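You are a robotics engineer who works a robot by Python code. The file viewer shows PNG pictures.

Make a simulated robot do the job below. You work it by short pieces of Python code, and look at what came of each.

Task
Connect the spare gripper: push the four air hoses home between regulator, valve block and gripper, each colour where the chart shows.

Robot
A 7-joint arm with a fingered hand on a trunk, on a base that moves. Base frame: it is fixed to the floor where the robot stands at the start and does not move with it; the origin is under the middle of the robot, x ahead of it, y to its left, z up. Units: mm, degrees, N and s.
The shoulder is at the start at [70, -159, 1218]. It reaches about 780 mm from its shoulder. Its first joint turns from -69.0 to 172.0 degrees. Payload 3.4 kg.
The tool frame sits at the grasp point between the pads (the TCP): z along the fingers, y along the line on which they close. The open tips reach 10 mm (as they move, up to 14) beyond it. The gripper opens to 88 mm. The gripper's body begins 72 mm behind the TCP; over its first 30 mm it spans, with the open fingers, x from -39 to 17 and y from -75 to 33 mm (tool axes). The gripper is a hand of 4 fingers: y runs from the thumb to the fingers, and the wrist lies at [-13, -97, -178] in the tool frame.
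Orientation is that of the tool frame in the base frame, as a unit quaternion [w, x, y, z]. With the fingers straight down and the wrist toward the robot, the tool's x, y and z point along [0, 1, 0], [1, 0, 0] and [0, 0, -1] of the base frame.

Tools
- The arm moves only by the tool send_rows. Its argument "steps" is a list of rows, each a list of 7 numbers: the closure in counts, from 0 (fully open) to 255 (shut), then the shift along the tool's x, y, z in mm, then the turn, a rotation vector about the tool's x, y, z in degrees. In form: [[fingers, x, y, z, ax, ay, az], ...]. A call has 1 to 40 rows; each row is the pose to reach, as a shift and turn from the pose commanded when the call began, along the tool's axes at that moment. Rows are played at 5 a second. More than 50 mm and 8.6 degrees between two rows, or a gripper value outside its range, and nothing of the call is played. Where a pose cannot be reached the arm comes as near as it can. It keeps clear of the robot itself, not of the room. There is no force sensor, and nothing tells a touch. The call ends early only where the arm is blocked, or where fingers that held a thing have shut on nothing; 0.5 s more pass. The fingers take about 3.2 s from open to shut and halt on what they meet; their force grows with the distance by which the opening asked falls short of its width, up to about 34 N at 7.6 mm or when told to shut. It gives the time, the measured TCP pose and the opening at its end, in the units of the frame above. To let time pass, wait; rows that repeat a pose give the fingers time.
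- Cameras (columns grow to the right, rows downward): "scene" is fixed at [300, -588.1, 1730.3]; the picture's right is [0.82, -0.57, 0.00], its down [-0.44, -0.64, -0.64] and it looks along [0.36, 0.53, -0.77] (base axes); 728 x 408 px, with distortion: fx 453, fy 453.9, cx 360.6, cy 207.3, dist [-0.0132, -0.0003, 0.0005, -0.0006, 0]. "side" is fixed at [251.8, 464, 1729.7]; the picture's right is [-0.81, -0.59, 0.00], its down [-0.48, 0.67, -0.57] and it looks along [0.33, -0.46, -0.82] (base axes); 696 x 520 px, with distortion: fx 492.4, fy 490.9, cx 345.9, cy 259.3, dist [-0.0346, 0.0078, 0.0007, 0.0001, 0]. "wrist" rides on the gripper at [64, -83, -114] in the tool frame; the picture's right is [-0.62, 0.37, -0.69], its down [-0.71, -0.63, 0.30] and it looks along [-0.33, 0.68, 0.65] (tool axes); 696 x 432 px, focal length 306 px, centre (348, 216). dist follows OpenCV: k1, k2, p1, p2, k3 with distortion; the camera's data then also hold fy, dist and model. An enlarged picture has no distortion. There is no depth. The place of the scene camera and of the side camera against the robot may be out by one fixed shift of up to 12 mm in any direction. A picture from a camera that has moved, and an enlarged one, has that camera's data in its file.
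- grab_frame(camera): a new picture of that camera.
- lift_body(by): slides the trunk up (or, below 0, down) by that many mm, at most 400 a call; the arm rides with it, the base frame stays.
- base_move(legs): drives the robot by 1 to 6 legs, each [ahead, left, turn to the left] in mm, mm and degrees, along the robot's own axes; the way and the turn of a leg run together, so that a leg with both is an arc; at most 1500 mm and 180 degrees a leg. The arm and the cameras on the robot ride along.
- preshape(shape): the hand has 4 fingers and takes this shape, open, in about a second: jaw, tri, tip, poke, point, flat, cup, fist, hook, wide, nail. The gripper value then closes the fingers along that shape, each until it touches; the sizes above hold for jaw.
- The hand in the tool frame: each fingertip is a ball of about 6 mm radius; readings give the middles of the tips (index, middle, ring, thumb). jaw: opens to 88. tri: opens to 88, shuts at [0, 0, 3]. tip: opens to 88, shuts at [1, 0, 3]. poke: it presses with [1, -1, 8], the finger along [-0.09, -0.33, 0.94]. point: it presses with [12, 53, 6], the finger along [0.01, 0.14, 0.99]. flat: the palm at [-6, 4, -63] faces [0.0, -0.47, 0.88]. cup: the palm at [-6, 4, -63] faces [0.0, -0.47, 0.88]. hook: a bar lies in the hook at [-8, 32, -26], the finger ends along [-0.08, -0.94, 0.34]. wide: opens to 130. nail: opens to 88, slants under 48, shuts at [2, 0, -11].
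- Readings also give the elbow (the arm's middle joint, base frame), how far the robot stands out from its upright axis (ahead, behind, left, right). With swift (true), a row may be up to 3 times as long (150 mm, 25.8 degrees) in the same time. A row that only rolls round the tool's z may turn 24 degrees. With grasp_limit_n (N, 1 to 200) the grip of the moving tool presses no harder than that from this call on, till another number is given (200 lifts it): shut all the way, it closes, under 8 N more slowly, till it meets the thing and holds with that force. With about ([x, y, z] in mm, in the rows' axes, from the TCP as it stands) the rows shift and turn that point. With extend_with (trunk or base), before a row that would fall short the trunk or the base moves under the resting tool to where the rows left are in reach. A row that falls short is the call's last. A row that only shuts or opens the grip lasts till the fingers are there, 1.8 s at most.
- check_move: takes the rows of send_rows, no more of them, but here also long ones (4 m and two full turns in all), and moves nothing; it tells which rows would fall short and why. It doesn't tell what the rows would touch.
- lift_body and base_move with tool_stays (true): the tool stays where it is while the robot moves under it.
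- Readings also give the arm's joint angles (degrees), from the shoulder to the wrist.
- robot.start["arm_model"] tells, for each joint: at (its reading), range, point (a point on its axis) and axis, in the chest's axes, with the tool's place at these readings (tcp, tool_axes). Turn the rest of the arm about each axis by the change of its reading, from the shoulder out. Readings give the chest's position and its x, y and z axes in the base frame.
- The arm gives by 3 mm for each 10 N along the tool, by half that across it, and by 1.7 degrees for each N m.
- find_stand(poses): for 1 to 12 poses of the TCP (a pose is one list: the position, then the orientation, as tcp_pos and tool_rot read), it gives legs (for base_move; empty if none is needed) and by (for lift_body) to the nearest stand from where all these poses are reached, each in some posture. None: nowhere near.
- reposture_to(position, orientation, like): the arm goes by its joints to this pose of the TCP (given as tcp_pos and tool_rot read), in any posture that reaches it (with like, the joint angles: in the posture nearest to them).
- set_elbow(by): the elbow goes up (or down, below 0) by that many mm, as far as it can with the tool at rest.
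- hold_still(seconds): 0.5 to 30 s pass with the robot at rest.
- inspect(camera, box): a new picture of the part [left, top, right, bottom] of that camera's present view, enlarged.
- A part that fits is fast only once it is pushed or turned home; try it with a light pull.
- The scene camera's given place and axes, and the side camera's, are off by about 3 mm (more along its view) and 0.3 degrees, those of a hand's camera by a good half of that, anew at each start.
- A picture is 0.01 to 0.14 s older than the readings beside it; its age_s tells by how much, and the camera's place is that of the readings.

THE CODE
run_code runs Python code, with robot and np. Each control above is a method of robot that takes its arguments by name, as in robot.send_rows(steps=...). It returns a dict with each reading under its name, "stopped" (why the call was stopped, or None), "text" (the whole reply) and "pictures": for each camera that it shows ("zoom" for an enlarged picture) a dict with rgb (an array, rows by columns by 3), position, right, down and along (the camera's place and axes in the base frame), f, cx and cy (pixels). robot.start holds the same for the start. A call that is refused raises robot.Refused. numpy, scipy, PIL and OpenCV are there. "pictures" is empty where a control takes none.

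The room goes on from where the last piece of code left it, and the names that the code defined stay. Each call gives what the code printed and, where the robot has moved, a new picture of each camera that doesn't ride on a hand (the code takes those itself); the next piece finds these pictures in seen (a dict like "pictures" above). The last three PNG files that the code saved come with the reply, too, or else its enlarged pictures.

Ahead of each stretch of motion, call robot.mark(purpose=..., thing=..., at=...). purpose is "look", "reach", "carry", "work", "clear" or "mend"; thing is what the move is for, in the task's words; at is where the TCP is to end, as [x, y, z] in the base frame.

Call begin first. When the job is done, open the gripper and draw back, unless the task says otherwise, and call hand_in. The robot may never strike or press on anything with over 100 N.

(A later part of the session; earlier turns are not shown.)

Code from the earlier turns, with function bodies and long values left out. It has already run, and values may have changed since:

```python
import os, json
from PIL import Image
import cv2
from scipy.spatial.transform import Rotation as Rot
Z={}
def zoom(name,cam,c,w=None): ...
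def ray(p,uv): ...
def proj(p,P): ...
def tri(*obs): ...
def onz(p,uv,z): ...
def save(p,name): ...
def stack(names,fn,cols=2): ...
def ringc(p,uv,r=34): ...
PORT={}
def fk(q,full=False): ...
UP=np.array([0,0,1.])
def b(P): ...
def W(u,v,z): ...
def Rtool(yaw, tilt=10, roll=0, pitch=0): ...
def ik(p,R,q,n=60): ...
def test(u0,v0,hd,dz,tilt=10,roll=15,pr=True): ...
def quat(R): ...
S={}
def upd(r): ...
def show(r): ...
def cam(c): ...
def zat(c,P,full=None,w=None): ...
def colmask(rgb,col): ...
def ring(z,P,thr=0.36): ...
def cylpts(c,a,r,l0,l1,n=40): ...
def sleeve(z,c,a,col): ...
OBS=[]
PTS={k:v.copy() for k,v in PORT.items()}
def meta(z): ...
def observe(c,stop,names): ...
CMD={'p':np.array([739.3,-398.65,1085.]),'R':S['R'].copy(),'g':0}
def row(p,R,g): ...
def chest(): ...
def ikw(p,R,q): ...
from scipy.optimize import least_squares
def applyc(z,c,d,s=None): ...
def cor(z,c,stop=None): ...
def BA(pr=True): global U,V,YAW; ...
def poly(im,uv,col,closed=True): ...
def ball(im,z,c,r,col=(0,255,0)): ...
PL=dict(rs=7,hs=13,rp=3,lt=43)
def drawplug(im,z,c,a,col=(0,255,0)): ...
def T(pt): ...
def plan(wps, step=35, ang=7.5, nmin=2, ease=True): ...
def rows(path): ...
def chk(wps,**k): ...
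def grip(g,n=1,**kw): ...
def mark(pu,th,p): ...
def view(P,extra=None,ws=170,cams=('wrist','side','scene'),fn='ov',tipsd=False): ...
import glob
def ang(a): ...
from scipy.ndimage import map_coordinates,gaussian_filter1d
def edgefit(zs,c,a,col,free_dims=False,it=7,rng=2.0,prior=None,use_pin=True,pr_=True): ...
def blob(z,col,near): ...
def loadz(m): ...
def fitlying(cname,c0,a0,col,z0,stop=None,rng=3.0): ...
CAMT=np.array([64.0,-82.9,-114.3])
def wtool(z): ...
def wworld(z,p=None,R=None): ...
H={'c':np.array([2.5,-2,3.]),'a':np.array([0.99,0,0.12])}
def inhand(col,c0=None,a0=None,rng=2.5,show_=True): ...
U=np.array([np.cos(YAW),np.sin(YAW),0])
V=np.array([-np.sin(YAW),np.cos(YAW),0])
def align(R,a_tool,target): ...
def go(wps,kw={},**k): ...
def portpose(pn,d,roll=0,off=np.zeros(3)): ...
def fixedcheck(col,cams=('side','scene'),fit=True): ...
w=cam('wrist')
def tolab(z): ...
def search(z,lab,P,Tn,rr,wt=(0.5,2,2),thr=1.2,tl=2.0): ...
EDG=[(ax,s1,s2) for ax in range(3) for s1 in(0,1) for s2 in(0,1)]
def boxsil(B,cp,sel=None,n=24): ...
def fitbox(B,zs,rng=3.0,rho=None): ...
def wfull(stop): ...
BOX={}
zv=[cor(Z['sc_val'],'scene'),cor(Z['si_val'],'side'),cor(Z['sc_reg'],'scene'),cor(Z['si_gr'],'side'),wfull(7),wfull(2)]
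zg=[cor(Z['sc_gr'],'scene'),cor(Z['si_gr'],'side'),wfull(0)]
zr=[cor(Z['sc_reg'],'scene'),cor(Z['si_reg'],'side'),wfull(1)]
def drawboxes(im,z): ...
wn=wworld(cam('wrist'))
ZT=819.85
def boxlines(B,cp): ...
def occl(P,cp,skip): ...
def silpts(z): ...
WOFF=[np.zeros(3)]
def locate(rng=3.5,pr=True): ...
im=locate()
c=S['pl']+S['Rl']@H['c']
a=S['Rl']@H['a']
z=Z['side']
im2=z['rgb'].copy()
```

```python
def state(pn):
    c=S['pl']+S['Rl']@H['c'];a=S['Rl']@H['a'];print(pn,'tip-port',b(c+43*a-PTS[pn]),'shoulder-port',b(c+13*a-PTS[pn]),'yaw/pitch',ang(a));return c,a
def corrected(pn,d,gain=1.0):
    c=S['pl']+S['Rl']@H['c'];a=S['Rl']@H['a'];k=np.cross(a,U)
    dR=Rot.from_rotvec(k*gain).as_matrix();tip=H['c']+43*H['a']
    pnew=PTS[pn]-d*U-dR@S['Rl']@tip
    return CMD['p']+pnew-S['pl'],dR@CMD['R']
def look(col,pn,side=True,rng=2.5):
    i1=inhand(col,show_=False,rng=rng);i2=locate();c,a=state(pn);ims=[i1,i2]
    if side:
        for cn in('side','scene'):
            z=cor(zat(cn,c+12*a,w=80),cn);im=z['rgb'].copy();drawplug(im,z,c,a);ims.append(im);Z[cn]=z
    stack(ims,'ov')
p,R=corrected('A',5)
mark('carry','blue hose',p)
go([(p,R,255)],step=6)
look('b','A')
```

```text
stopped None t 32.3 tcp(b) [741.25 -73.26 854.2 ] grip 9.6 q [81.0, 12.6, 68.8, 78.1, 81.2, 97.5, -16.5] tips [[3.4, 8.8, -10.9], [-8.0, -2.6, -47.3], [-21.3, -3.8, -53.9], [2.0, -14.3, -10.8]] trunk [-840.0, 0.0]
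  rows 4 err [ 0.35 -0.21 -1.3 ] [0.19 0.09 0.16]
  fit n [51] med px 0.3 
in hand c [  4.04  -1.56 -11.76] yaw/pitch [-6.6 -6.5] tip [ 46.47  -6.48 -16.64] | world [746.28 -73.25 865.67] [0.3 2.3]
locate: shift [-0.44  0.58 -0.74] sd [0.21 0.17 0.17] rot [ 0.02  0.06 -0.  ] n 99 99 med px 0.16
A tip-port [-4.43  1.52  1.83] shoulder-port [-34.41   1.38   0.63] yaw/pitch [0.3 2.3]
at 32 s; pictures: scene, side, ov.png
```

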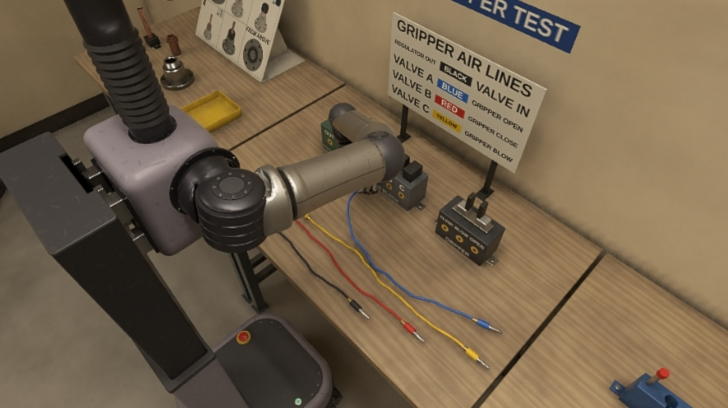

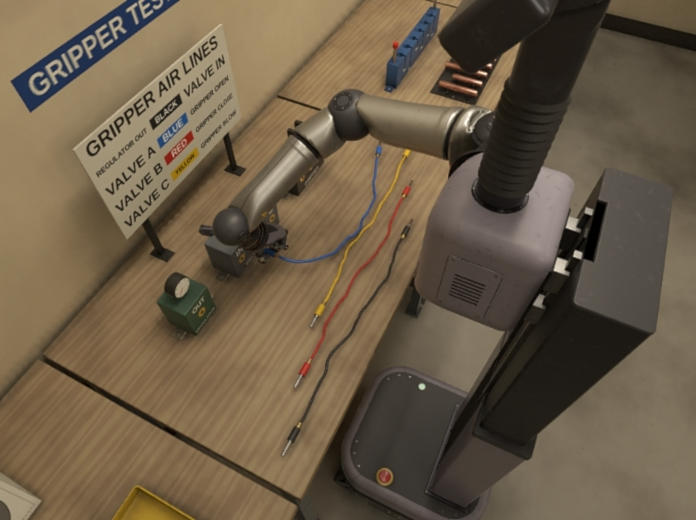

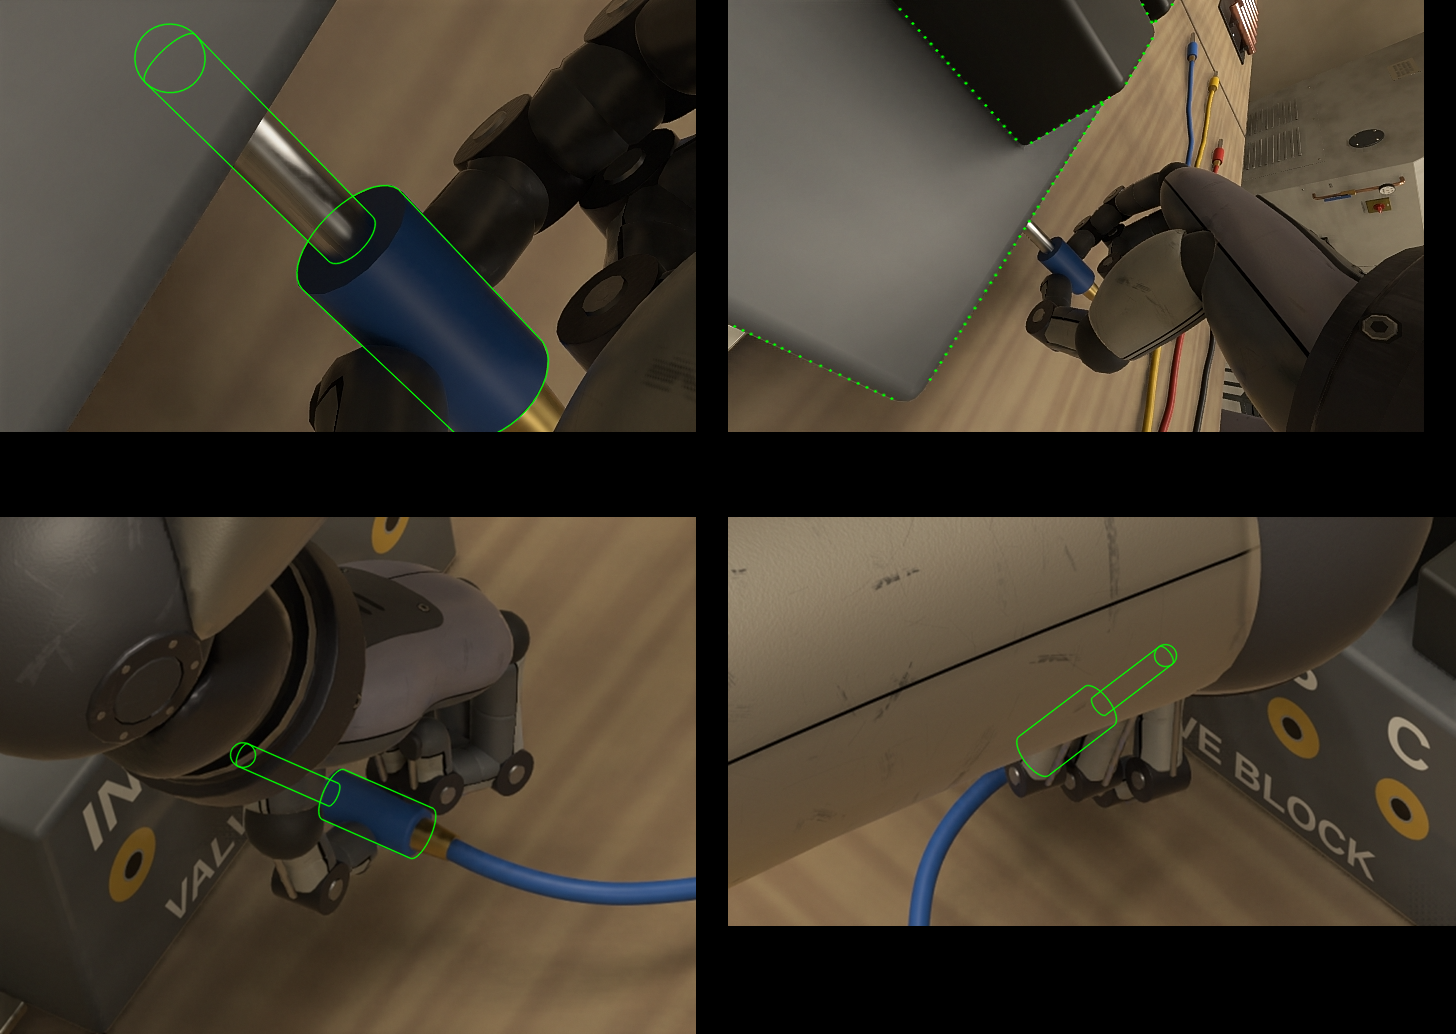

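```python
p0=CMD['p']+W(0,-1.3,-1.5)
mark('work','blue hose',p0+17*U)
go([(p0+2*U,R,255),(p0+7*U,R,255),(p0+17*U,R,255)],step=4)
look('b','A')
```

```text
stopped None t 33.8 tcp(b) [758.15 -74.05 851.8 ] grip 9.0 q [80.6, 10.9, 68.7, 72.9, 81.2, 96.9, -19.9] tips [[3.4, 8.8, -10.9], [-8.0, -2.6, -47.3], [-21.3, -3.8, -53.9], [3.0, -12.7, -10.2]] trunk [-840.0, 0.0]
  rows 6 err [ 0.25  0.3  -2.2 ] [0.3  0.08 0.04]
  fit n [11] med px 0.06 
in hand c [  2.71  -1.46 -12.18] yaw/pitch [-10.6 -11.2] tip [ 44.18  -9.22 -20.5 ] | world [761.89 -74.07 863.79] [3.6 7.4]
locate: shift [-0.93  0.43  0.09] sd [0.21 0.17 0.14] rot [ 0.04 -0.01 -0.06] n 124 127 med px 0.43
A tip-port [9.88 2.99 4.46] shoulder-port [-19.82   1.16   0.61] yaw/pitch [3.5 7.4]
at 34 s; pictures: scene, side, ov.png
```

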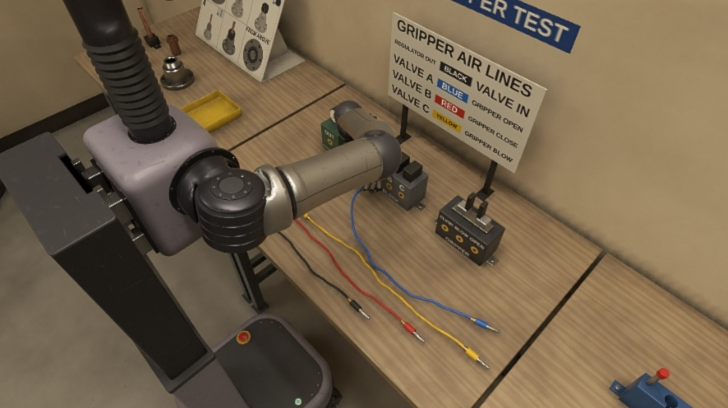

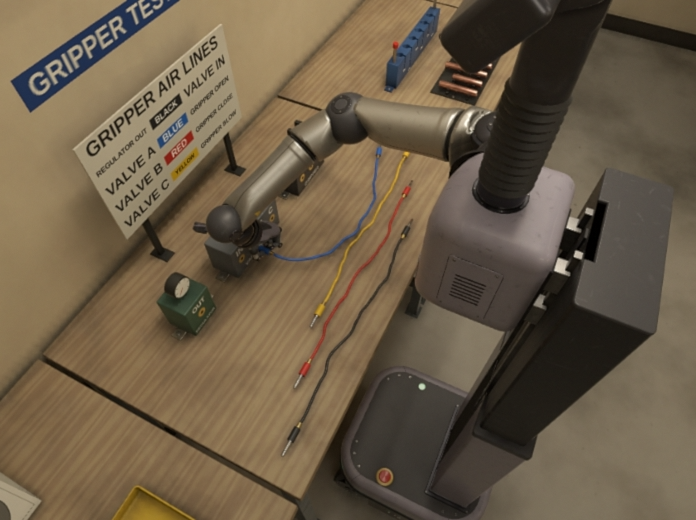

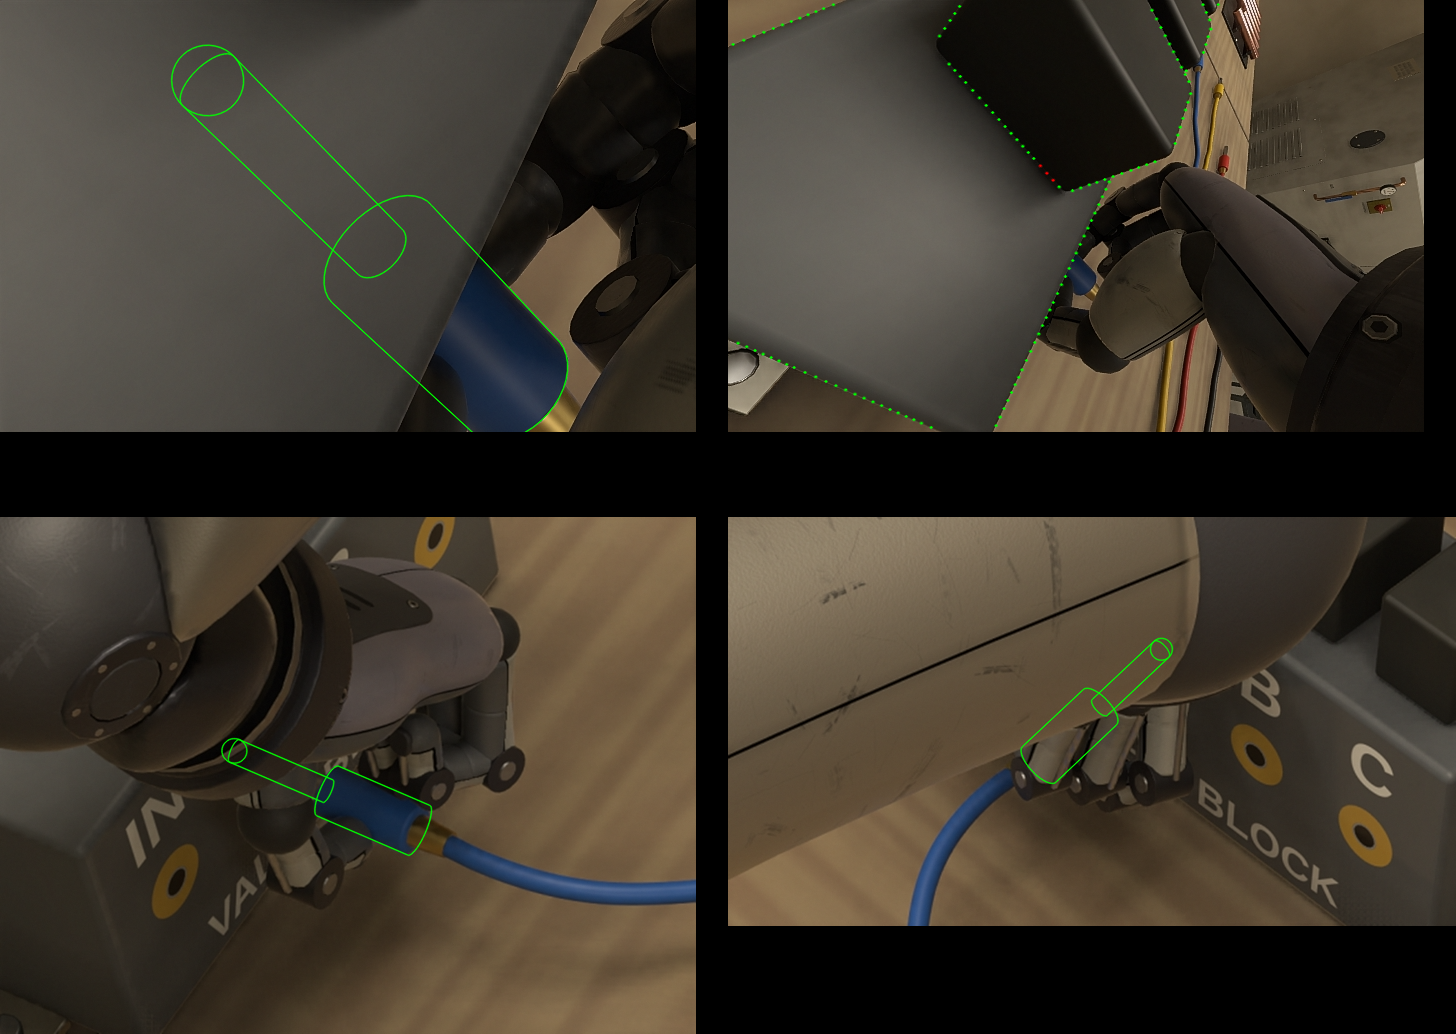

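```python
def depth(col,pn,d0,cams=('side',),rng=3.0,free=3.0):
    c0=PTS[pn]-(13+d0)*U;zs=[cor(zat(cn,c0,w=70),cn) for cn in cams]
    def prior(c,a):
        e=b(c+a*((PTS[pn]-c)@U)/(a@U)-PTS[pn]);return [e[1]/0.2,e[2]/0.2,(a@V)*57.3/free,a[2]*57.3/free]
    c,a=edgefit(zs,c0,U.copy(),col,rng=rng,prior=prior,use_pin=False);ims=[]
    for z in zs:
        im=z['rgb'].copy();drawplug(im,z,c,a);ims+=[z['rgb'],im]
    print(pn,'gap',round((PTS[pn]-c-13*a)@U,2),'c off',b(c-PTS[pn])[1:],ang(a));return ims
ims=depth('b','A',19);stack(ims,'ov')
def totool(z,p,R):
    o=dict(z);o.update(position=R.T@(z['position']-p),right=R.T@z['right'],down=R.T@z['down'],along=R.T@z['along']);return o
h1=totool(cor(Z['h1'],'side'),np.array([739.3,-398.65,1085.]),Rot.from_quat([0.644,0.765,0,0]).as_matrix())
h0=totool(cor(Z['hand0'],'side'),np.array([377.5,-478.6,1084.7]),Rot.from_quat([0.707,0.707,0,0]).as_matrix())
wt=wtool(cam('wrist'))
print('MCP',tri((h1,(212,215)),(h0,(211,229)),(wt,(447,178))), 'r',17/h1['f']*1050)
print('thumb base',tri((h1,(342,228)),(h0,(337,258)),(wt,(447,268))))
```

```text
fit n [41] med px 0.79 
A gap 17.93 c off [-0.75 -4.29] [1.3 8. ]
MCP (array([ 10.71,  24.14, -67.64]), [0.48603872407793114, 0.624916194567935, 0.886354302109601]) r 6.204379562043795
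thumb base (array([ 11.46, -26.02, -75.81]), [0.684143514884134, 0.23127668964514153, 0.5680875672878296])
at 34 s; pictures: ov.png
```

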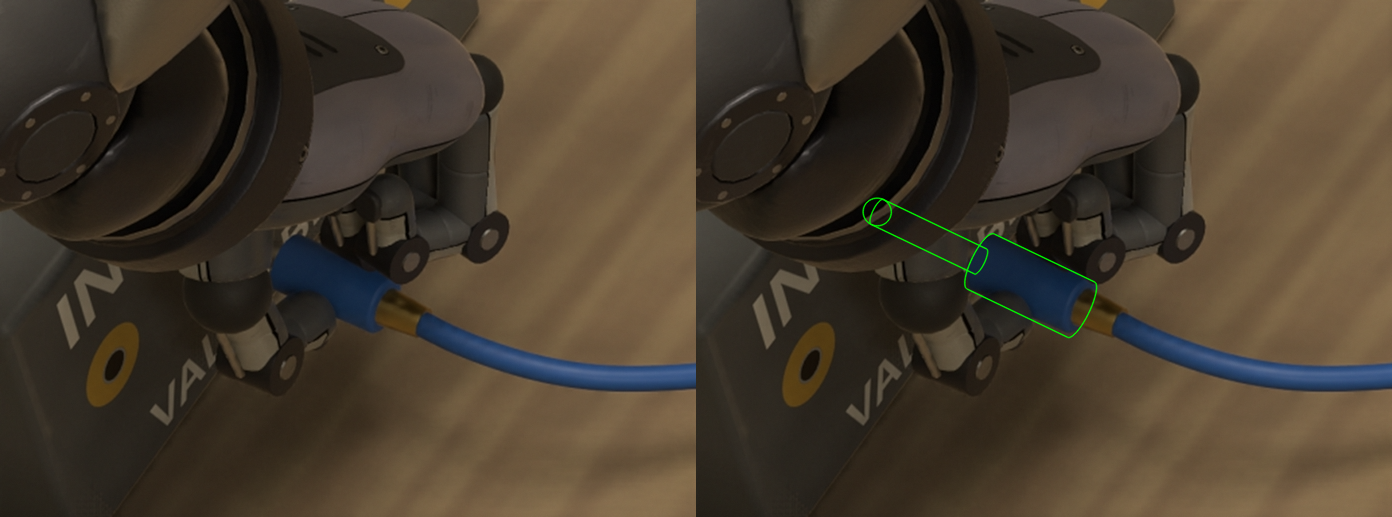

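```python
PIN=np.array([3.0,-1.5,-11.7])
def about(dp,tilt=0,yaw=0,roll=0,base=None):
    p,R=base or(CMD['p'],CMD['R'])
    dR=Rot.from_rotvec(UP*yaw,degrees=True).as_matrix()@Rot.from_rotvec(-V*tilt,degrees=True).as_matrix()@Rot.from_rotvec(U*roll,degrees=True).as_matrix()
    return p+R@PIN+dp-dR@R@PIN,dR@R
p1,R1=about(10*U+0.5*UP,10,3);p2=p1+8*U
mark('work','blue hose',p2)
go([(p1,R1,255),(p2,R1,255)],step=4,ang=4)
def seat(col,pn,d0):
    i2=locate();pin=S['pl']+S['Rl']@PIN;print('pinch-port',b(pin-PTS[pn]));ims=[i2]
    for cn in('side','scene'):
        z=cor(zat(cn,PTS[pn]-13*U,w=58),cn);im=z['rgb'].copy();drawplug(im,z,PTS[pn]-(13+d0)*U,U);ims+=[im,z['rgb']] if cn=='side' else [im];Z[cn]=z
    stack(ims,'ov')
seat('b','A',0)
```

```text
stopped None t 35.8 tcp(b) [779.57 -74.48 851.5 ] grip 5.7 q [81.3, 12.2, 67.6, 77.5, 72.4, 93.0, -14.7] tips [[3.4, 6.9, -11.7], [-7.1, -2.7, -46.7], [-21.5, -5.7, -52.1], [1.9, -10.0, -13.1]] trunk [-840.0, 0.0]
  rows 7 err [ 1.6  -0.03 -2.49] [0.09 0.1  0.15]
locate: shift [-0.63  1.   -0.03] sd [0.21 0.15 0.14] rot [ 0.02 -0.01 -0.22] n 176 176 med px 0.35
pinch-port [-12.38   1.01  -1.2 ]
at 36 s; pictures: scene, side, ov.png
```

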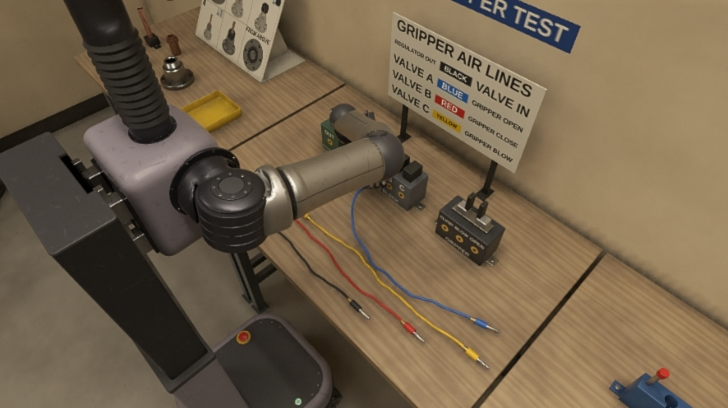

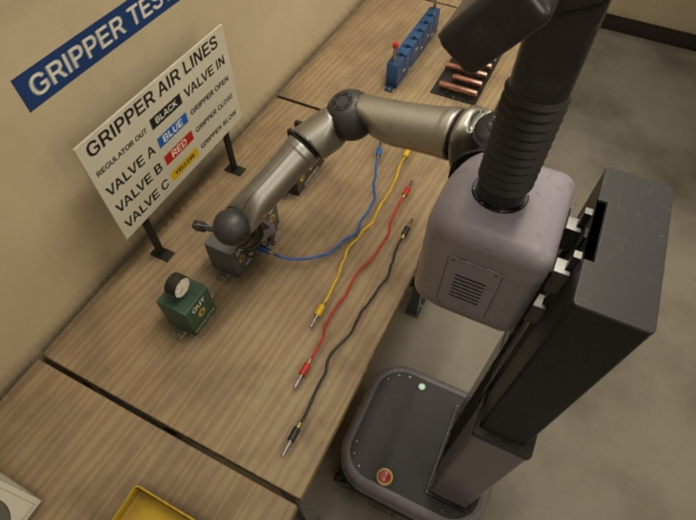

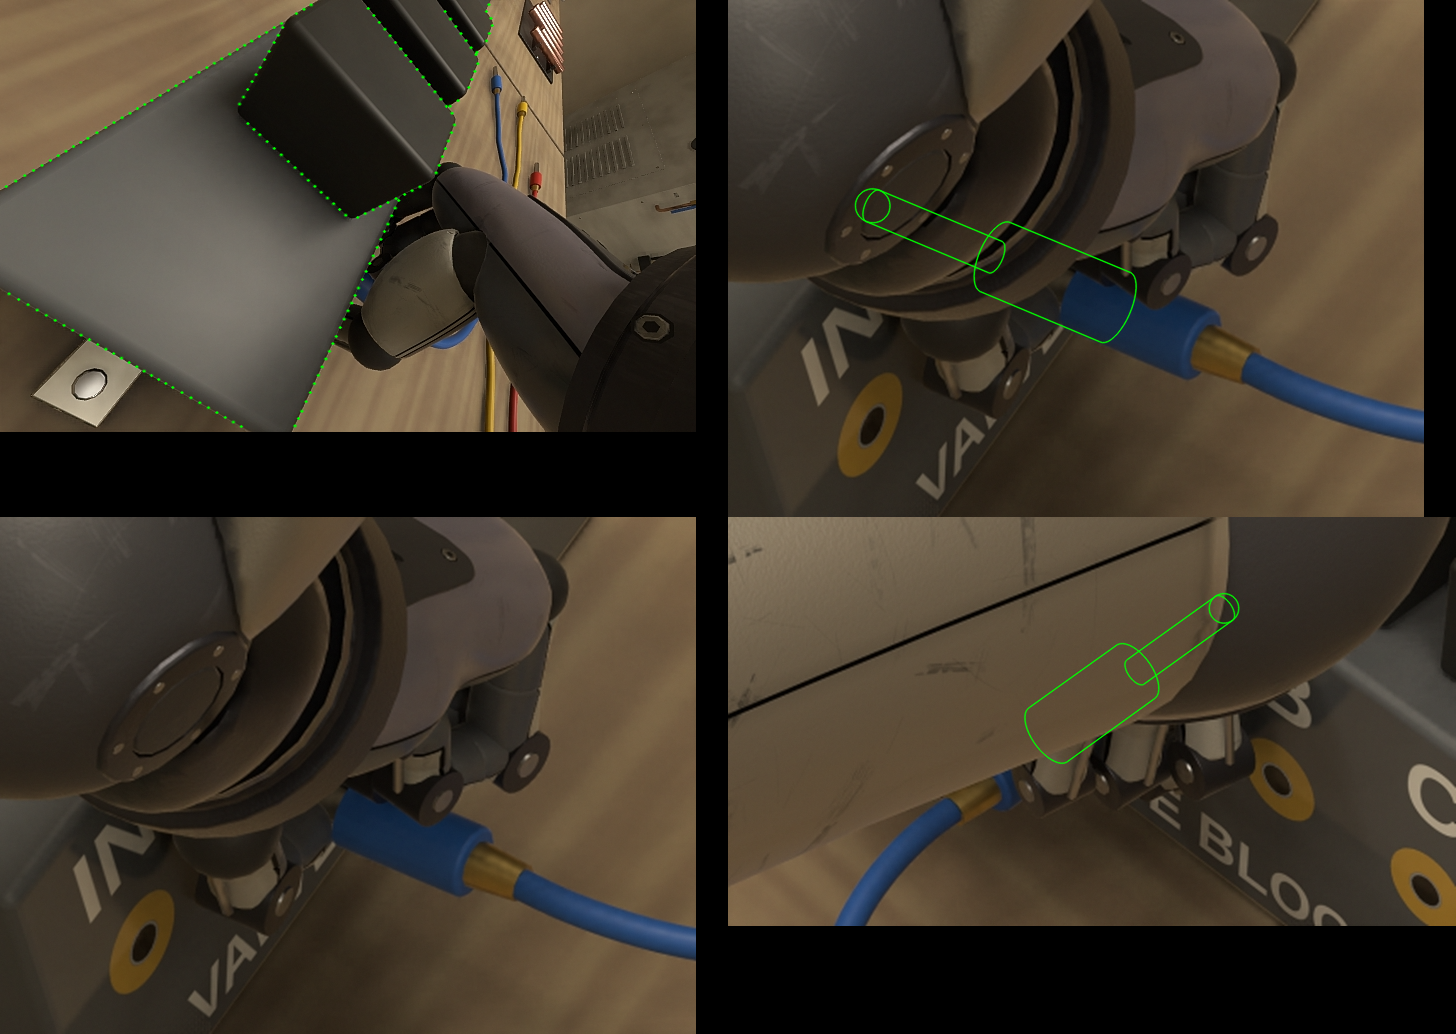

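```python
p=CMD['p']-38*U+W(0,-0.5,0.5);R=CMD['R']
mark('mend','blue hose',p)
grip(202)
go([(p,R,202)],step=12)
seat('b','A',17.5);os.replace('ov.png','ov0.png')
```

```text
stopped None t 36.9 tcp(b) [779.36 -73.94 851.6 ] grip 18.0 q [81.4, 12.1, 67.6, 77.5, 72.4, 93.0, -14.7] tips [[2.4, 16.5, -10.0], [-6.7, -2.9, -40.3], [-20.7, -6.4, -46.8], [2.4, -16.3, -12.6]] trunk [-840.0, 0.0]
  err [ 1.39  0.51 -2.39]
stopped None t 38.5 tcp(b) [739.56 -75.51 852.2 ] grip 18.8 q [81.9, 15.5, 66.6, 88.6, 72.2, 94.5, -7.0] tips [[2.4, 16.5, -10.0], [-8.6, -2.6, -38.8], [-20.7, -6.4, -46.8], [2.4, -16.3, -12.6]] trunk [-840.0, 0.0]
  rows 5 err [-0.41 -0.56 -2.29] [ 0.09 -0.    0.03]
locate: shift [ 0.53  1.09 -1.25] sd [0.22 0.2  0.26] rot [-0.01  0.03 -0.05] n 109 111 med px 0.17
pinch-port [-51.57  -0.17  -1.29]
at 39 s; pictures: scene, side, ov0.png
```

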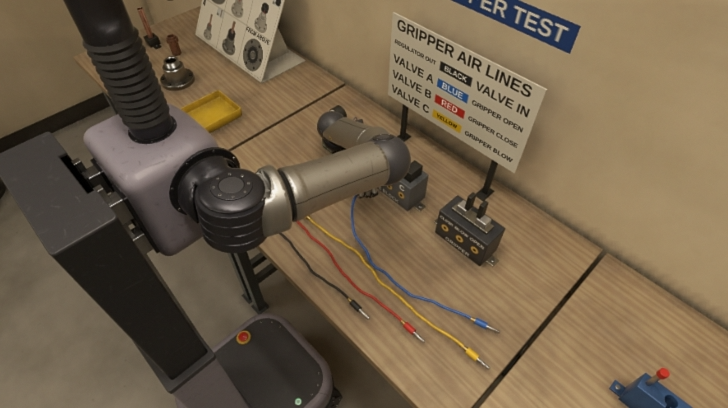

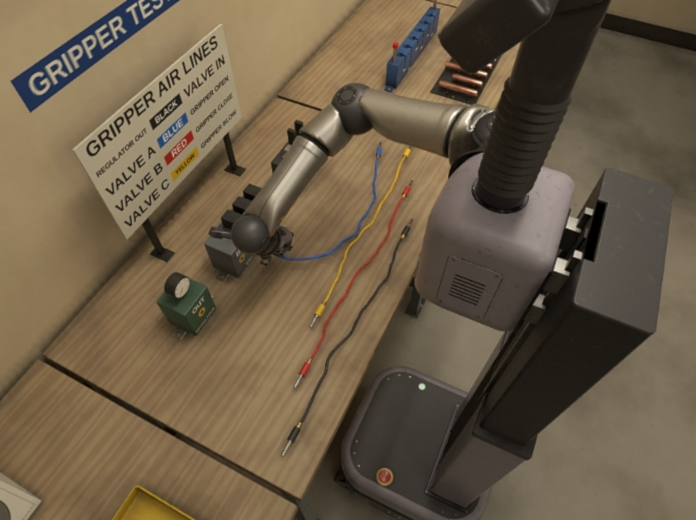

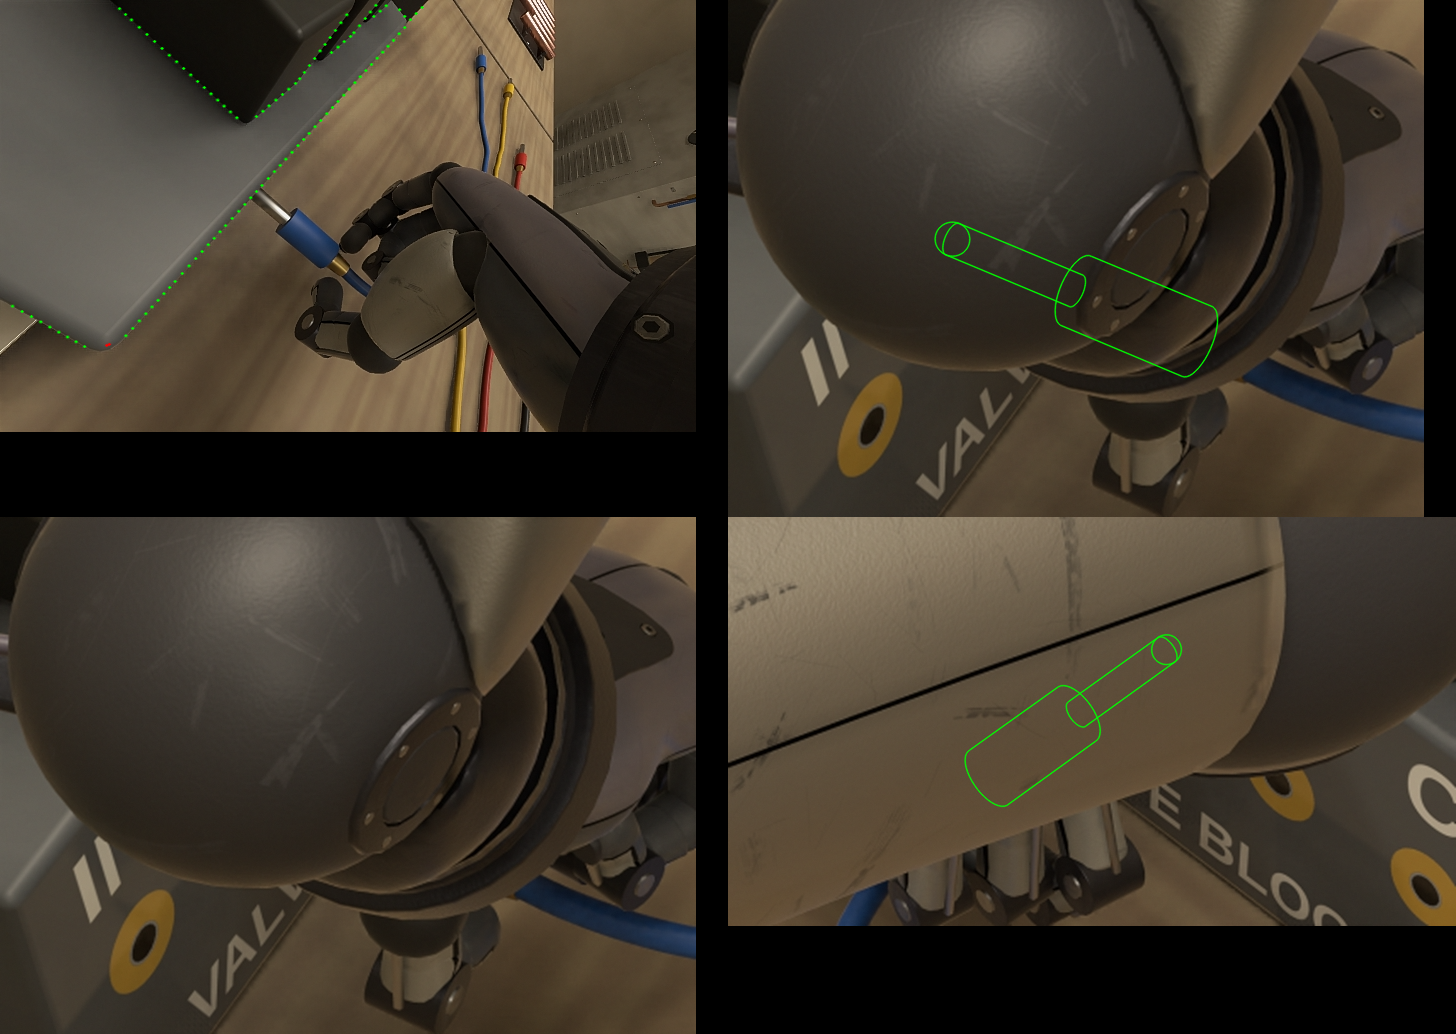

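```python
def inport(col,pn,d0,rng=3):
    c0=S['Rl'].T@(PTS[pn]-(13+d0)*U-S['pl']);a0=S['Rl'].T@U
    im=inhand(col,c0,a0,rng=rng);c,a=state(pn);e=b(c+a*((PTS[pn]-c)@U)/(a@U)-PTS[pn]);print('axis at face',e);return im
save(inport('b','A',17.5),'ov')
```

```text
fit n [50] med px 0.18 
in hand c [23.56 -1.9  -9.82] yaw/pitch [-4.7  2.2] tip [66.38 -5.43 -8.13] | world [762.11 -75.77 864.29] [2.1 3.5]
   tip along -22.6 off [ 1.33 16.55  0.7 ]
   tip along -33.1 off [  0.81  -3.41 -27.68]
   tip along -20.0 off [ -1.24 -16.04  -2.  ]
A tip-port [11.96  0.89  1.39] shoulder-port [-17.96  -0.17  -0.44] yaw/pitch [2.  3.5]
axis at face [0.   0.47 0.66]
at 39 s; pictures: ov.png
```

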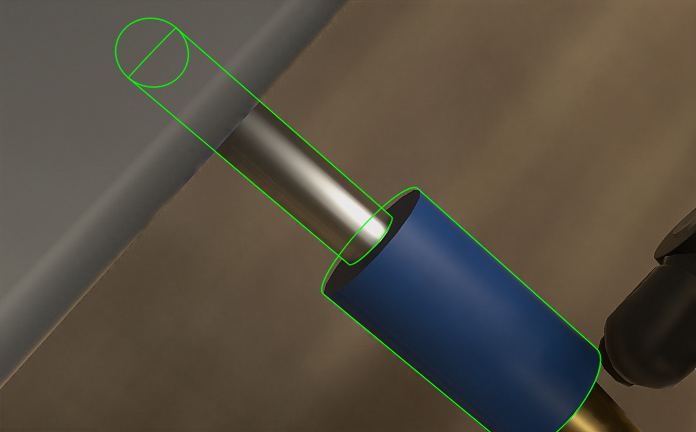

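```python
PL.update(rs=7.0,hs=13.05,rp=3.175,lt=43.1)
p=CMD['p']+12*U+0.6*UP
mark('work','blue hose',p+10*U)
grip(243,grasp_limit_n=25)
save(inport('b','A',18),'ov0')
go([(p,R,243)],step=4)
seat('b','A',0)
```

```text
stopped None t 40.2 tcp(b) [740.61 -75.89 852.8 ] grip 3.0 q [81.9, 15.6, 66.6, 88.8, 72.2, 94.6, -6.9] tips [[4.0, 6.3, -10.2], [-8.1, -2.8, -46.0], [-21.3, -6.5, -51.8], [1.2, -10.5, -12.3]] trunk [-840.0, 0.0]
  err [ 0.64 -0.94 -1.69]
  fit n [47] med px 0.17 
in hand c [23.87 -2.08 -8.41] yaw/pitch [-3.9  2.5] tip [66.73 -5.04 -6.52] | world [763.62 -75.84 863.54] [1.3 3.2]
   tip along -20.5 off [ 0.52  6.97 -0.9 ]
   tip along -33.5 off [  1.38  -3.02 -36.12]
   tip along -22.2 off [-0.56 -9.94 -2.92]
A tip-port [12.45  0.65 -0.22] shoulder-port [-17.5   -0.03  -1.87] yaw/pitch [1.3 3.2]
axis at face [-0.    0.37 -0.9 ]
stopped None t 41.7 tcp(b) [748.53 -75.79 852.5 ] grip 3.6 q [82.0, 14.7, 66.7, 85.8, 72.6, 94.1, -9.1] tips [[2.5, 6.8, -9.9], [-7.8, -3.7, -42.4], [-20.8, -6.0, -48.3], [0.7, -10.3, -11.2]] trunk [-840.0, 0.0]
  rows 5 err [-3.44 -0.85 -2.59] [0.09 0.1  0.15]
locate: shift [ 0.29  0.81 -1.14] sd [0.21 0.2  0.23] rot [-0.03  0.02 -0.2 ] n 127 128 med px 0.13
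pinch-port [-43.11  -0.01  -0.32]
at 42 s; pictures: scene, side, ov0.png, ov.png
```

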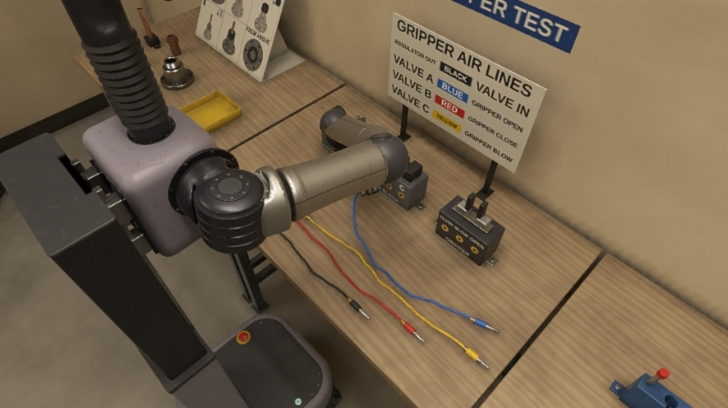

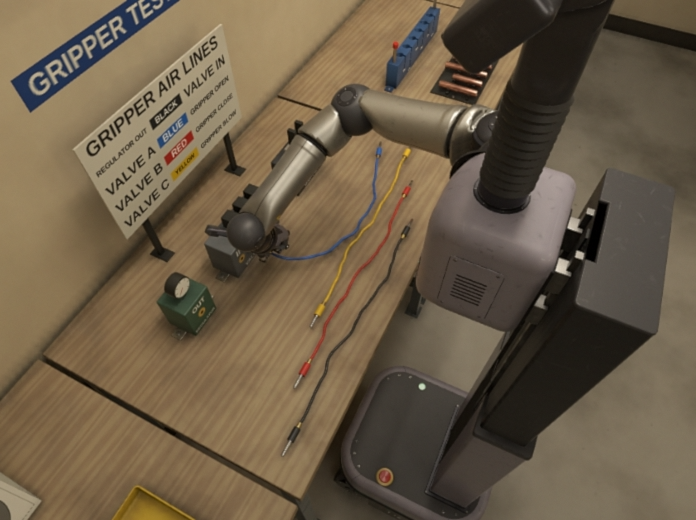

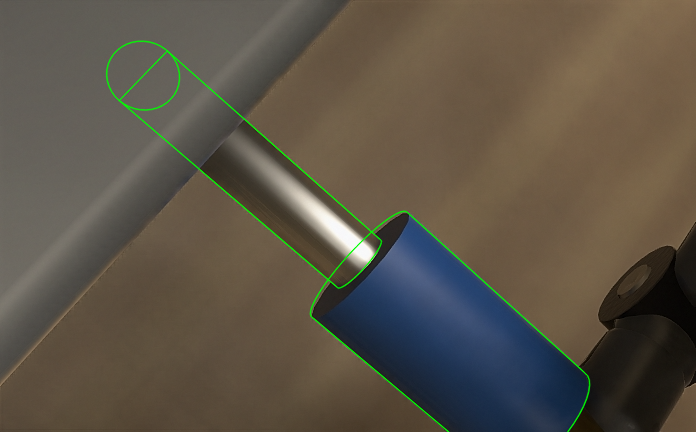

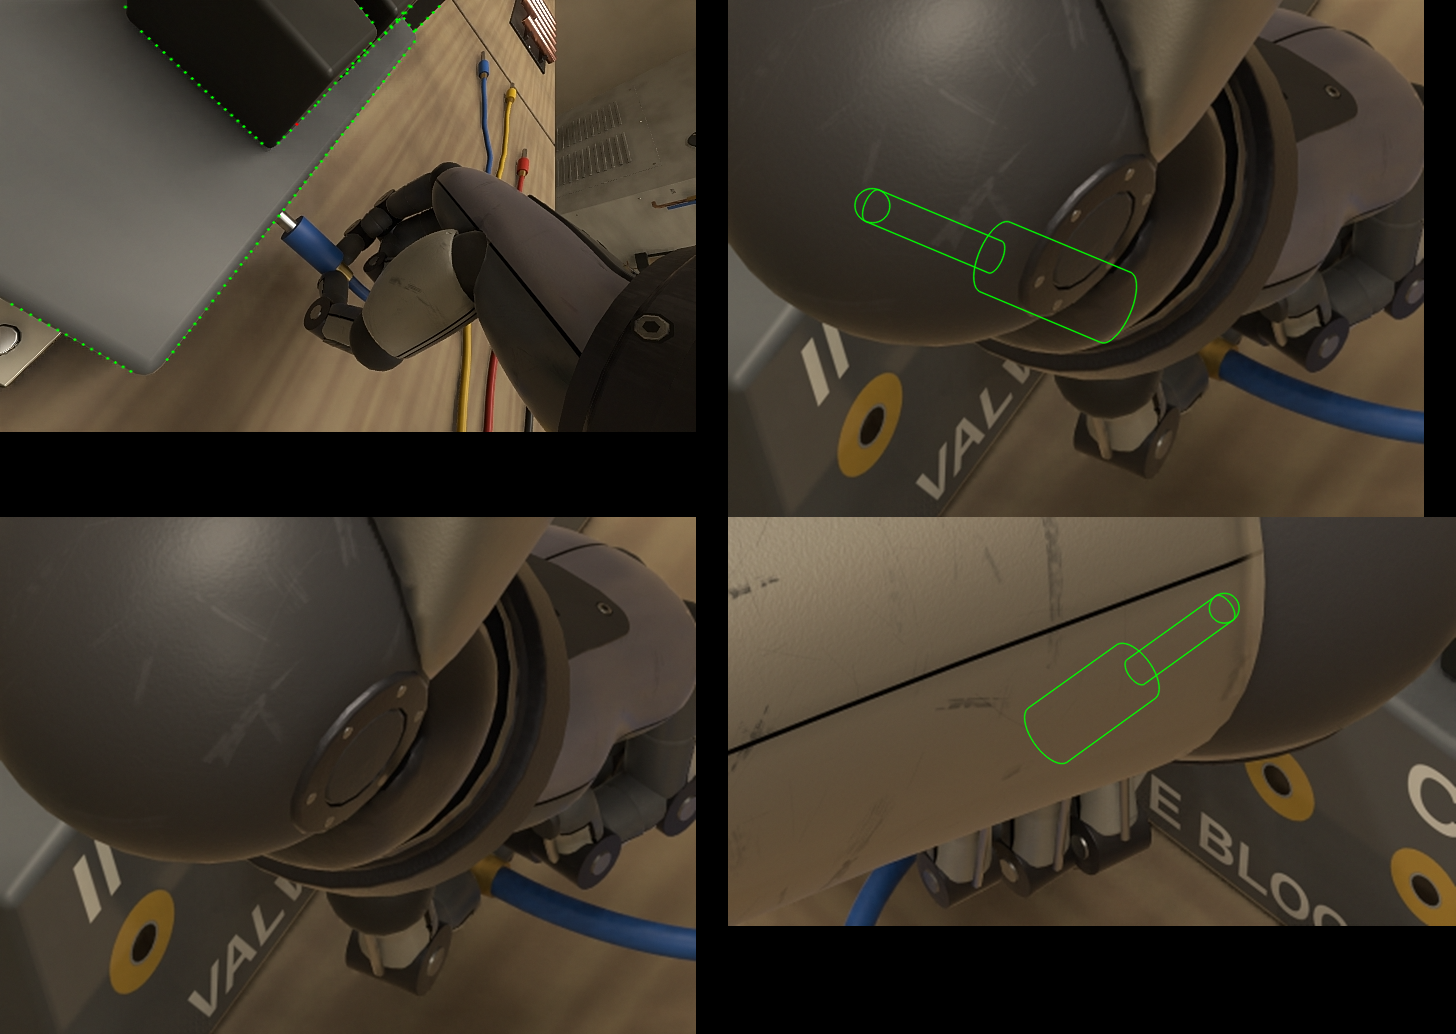

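```python
save(inport('b','A',13),'ov')
```

```text
fit n [38] med px 0.12 
in hand c [19.2  -1.85 -8.49] yaw/pitch [-3.6  1.5] tip [62.1  -4.56 -7.35] | world [766.9  -75.72 862.83] [1. 4.]
   tip along -17.2 off [ 0.5   7.56 -0.96]
   tip along -27.7 off [  0.65  -3.6  -33.18]
   tip along -18.0 off [-0.55 -9.59 -2.24]
A tip-port [16.21  0.45  1.01] shoulder-port [-13.71   0.01  -1.1 ] yaw/pitch [0.8 4. ]
axis at face [-0.    0.21 -0.13]
at 42 s; pictures: ov.png
```

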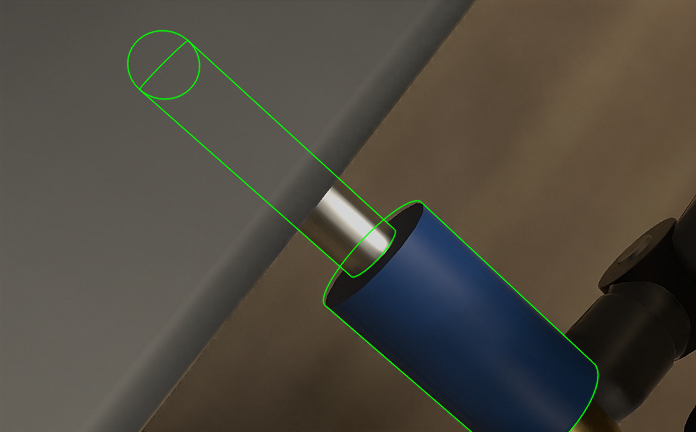

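```python
go([(CMD['p']+5*U+1.5*UP,R,243)],step=2)
i2=locate();print('pinch-port',b(S['pl']+S['Rl']@PIN-PTS['A']),'lag',b(S['pl']-CMD['p']))
def inport(col,pn,d0=None,rng=2.5):
    Rl,pl=S['Rl'],S['pl']
    c0=H['c'] if d0 is None else Rl.T@(PTS[pn]-(13+d0)*U-pl);a0=Rl.T@U
    z=wtool(zat('wrist',T(c0),w=160))
    def prior(c,a):
        c=pl+Rl@c;a=Rl@a;e=b(c+a*((PTS[pn]-c)@U)/(a@U)-PTS[pn]);return [e[1]/0.3,e[2]/0.3,(a@V)*57.3/3,a[2]*57.3/3]
    c,a=edgefit([z],c0,a0,col,rng=rng,prior=prior,use_pin=False);H.update(c=c,a=a);im=z['rgb'].copy();drawplug(im,z,c,a);print('c in hand',c);state(pn);return im
stack([inport('b','A'),i2],'ov')
```

```text
stopped None t 42.8 tcp(b) [752.07 -75.26 855.2 ] grip 3.6 q [82.2, 14.4, 66.8, 85.0, 72.8, 94.1, -9.8] tips [[2.5, 6.8, -9.9], [-7.0, -4.1, -40.9], [-20.8, -6.0, -48.3], [0.7, -10.3, -11.2]] trunk [-840.0, 0.0]
  rows 4 err [-4.9  -0.32 -1.39] [-0.01  0.23  0.15]
locate: shift [ 0.02  0.54 -0.69] sd [0.21 0.2  0.21] rot [ 0.01 -0.05 -0.18] n 126 126 med px 0.17
pinch-port [-39.72  -0.25   1.43] lag [-5.16  0.64 -2.38]
  fit n [38] med px 0.09 
c in hand [18.56 -1.73 -7.81]
A tip-port [19.08  0.35  0.77] shoulder-port [-10.89  -0.19  -0.47] yaw/pitch [1.  2.4]
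at 43 s; pictures: scene, side, ov.png
```

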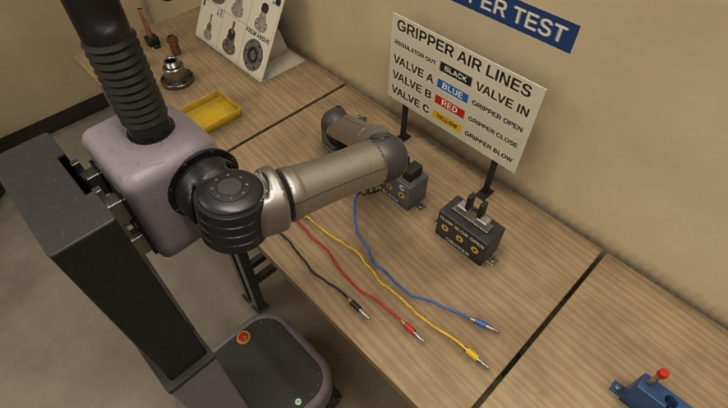

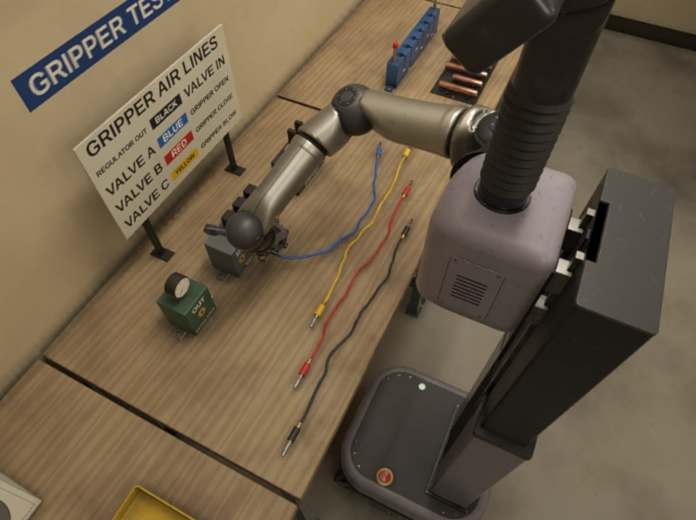

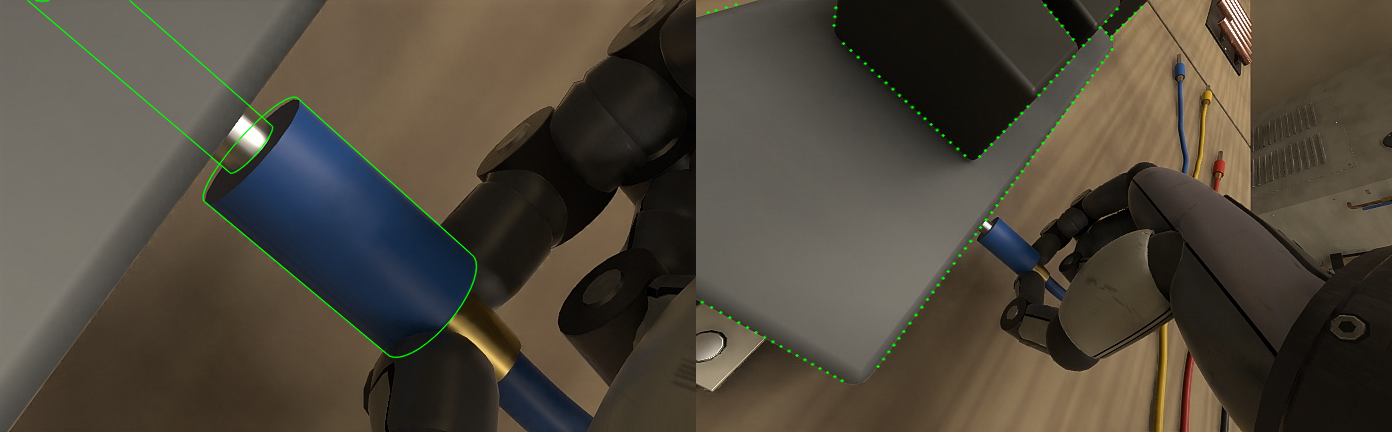

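```python
def pushinfo(col,pn):
    i2=locate();print('pinch-port',b(S['pl']+S['Rl']@PIN-PTS[pn]),'lag',b(S['pl']-CMD['p']),'chest',b(S['r']['chest position']))
    stack([inport(col,pn),i2],'ov')
go([(CMD['p']+5*U+0.3*UP,R,243)],step=2)
pushinfo('b','A')
```

```text
stopped None t 43.8 tcp(b) [757.36 -76.35 854.3 ] grip 4.5 q [82.2, 14.2, 66.8, 83.7, 72.9, 93.8, -10.9] tips [[2.8, 8.2, -8.6], [-7.0, -4.1, -40.9], [-20.8, -6.0, -48.3], [-2.3, -12.7, -10.7]] trunk [-840.0, 0.0]
  rows 4 err [-4.61 -1.41 -2.59] [-0.02  0.23  0.27]
locate: shift [-0.56  0.44  0.08] sd [0.27 0.23 0.21] rot [ 0.03 -0.12 -0.21] n 145 145 med px 0.45
pinch-port [-34.55  -0.77   1.76] lag [-4.97  0.12 -2.35] chest [ 281.84  -38.9  1217.6 ]
  fit n [22] med px 0.08 
c in hand [17.3  -2.69 -7.7 ]
A tip-port [23.08  0.08  0.54] shoulder-port [-6.9   0.1  -0.38] yaw/pitch [-0.   1.8]
at 44 s; pictures: scene, side, ov.png
```

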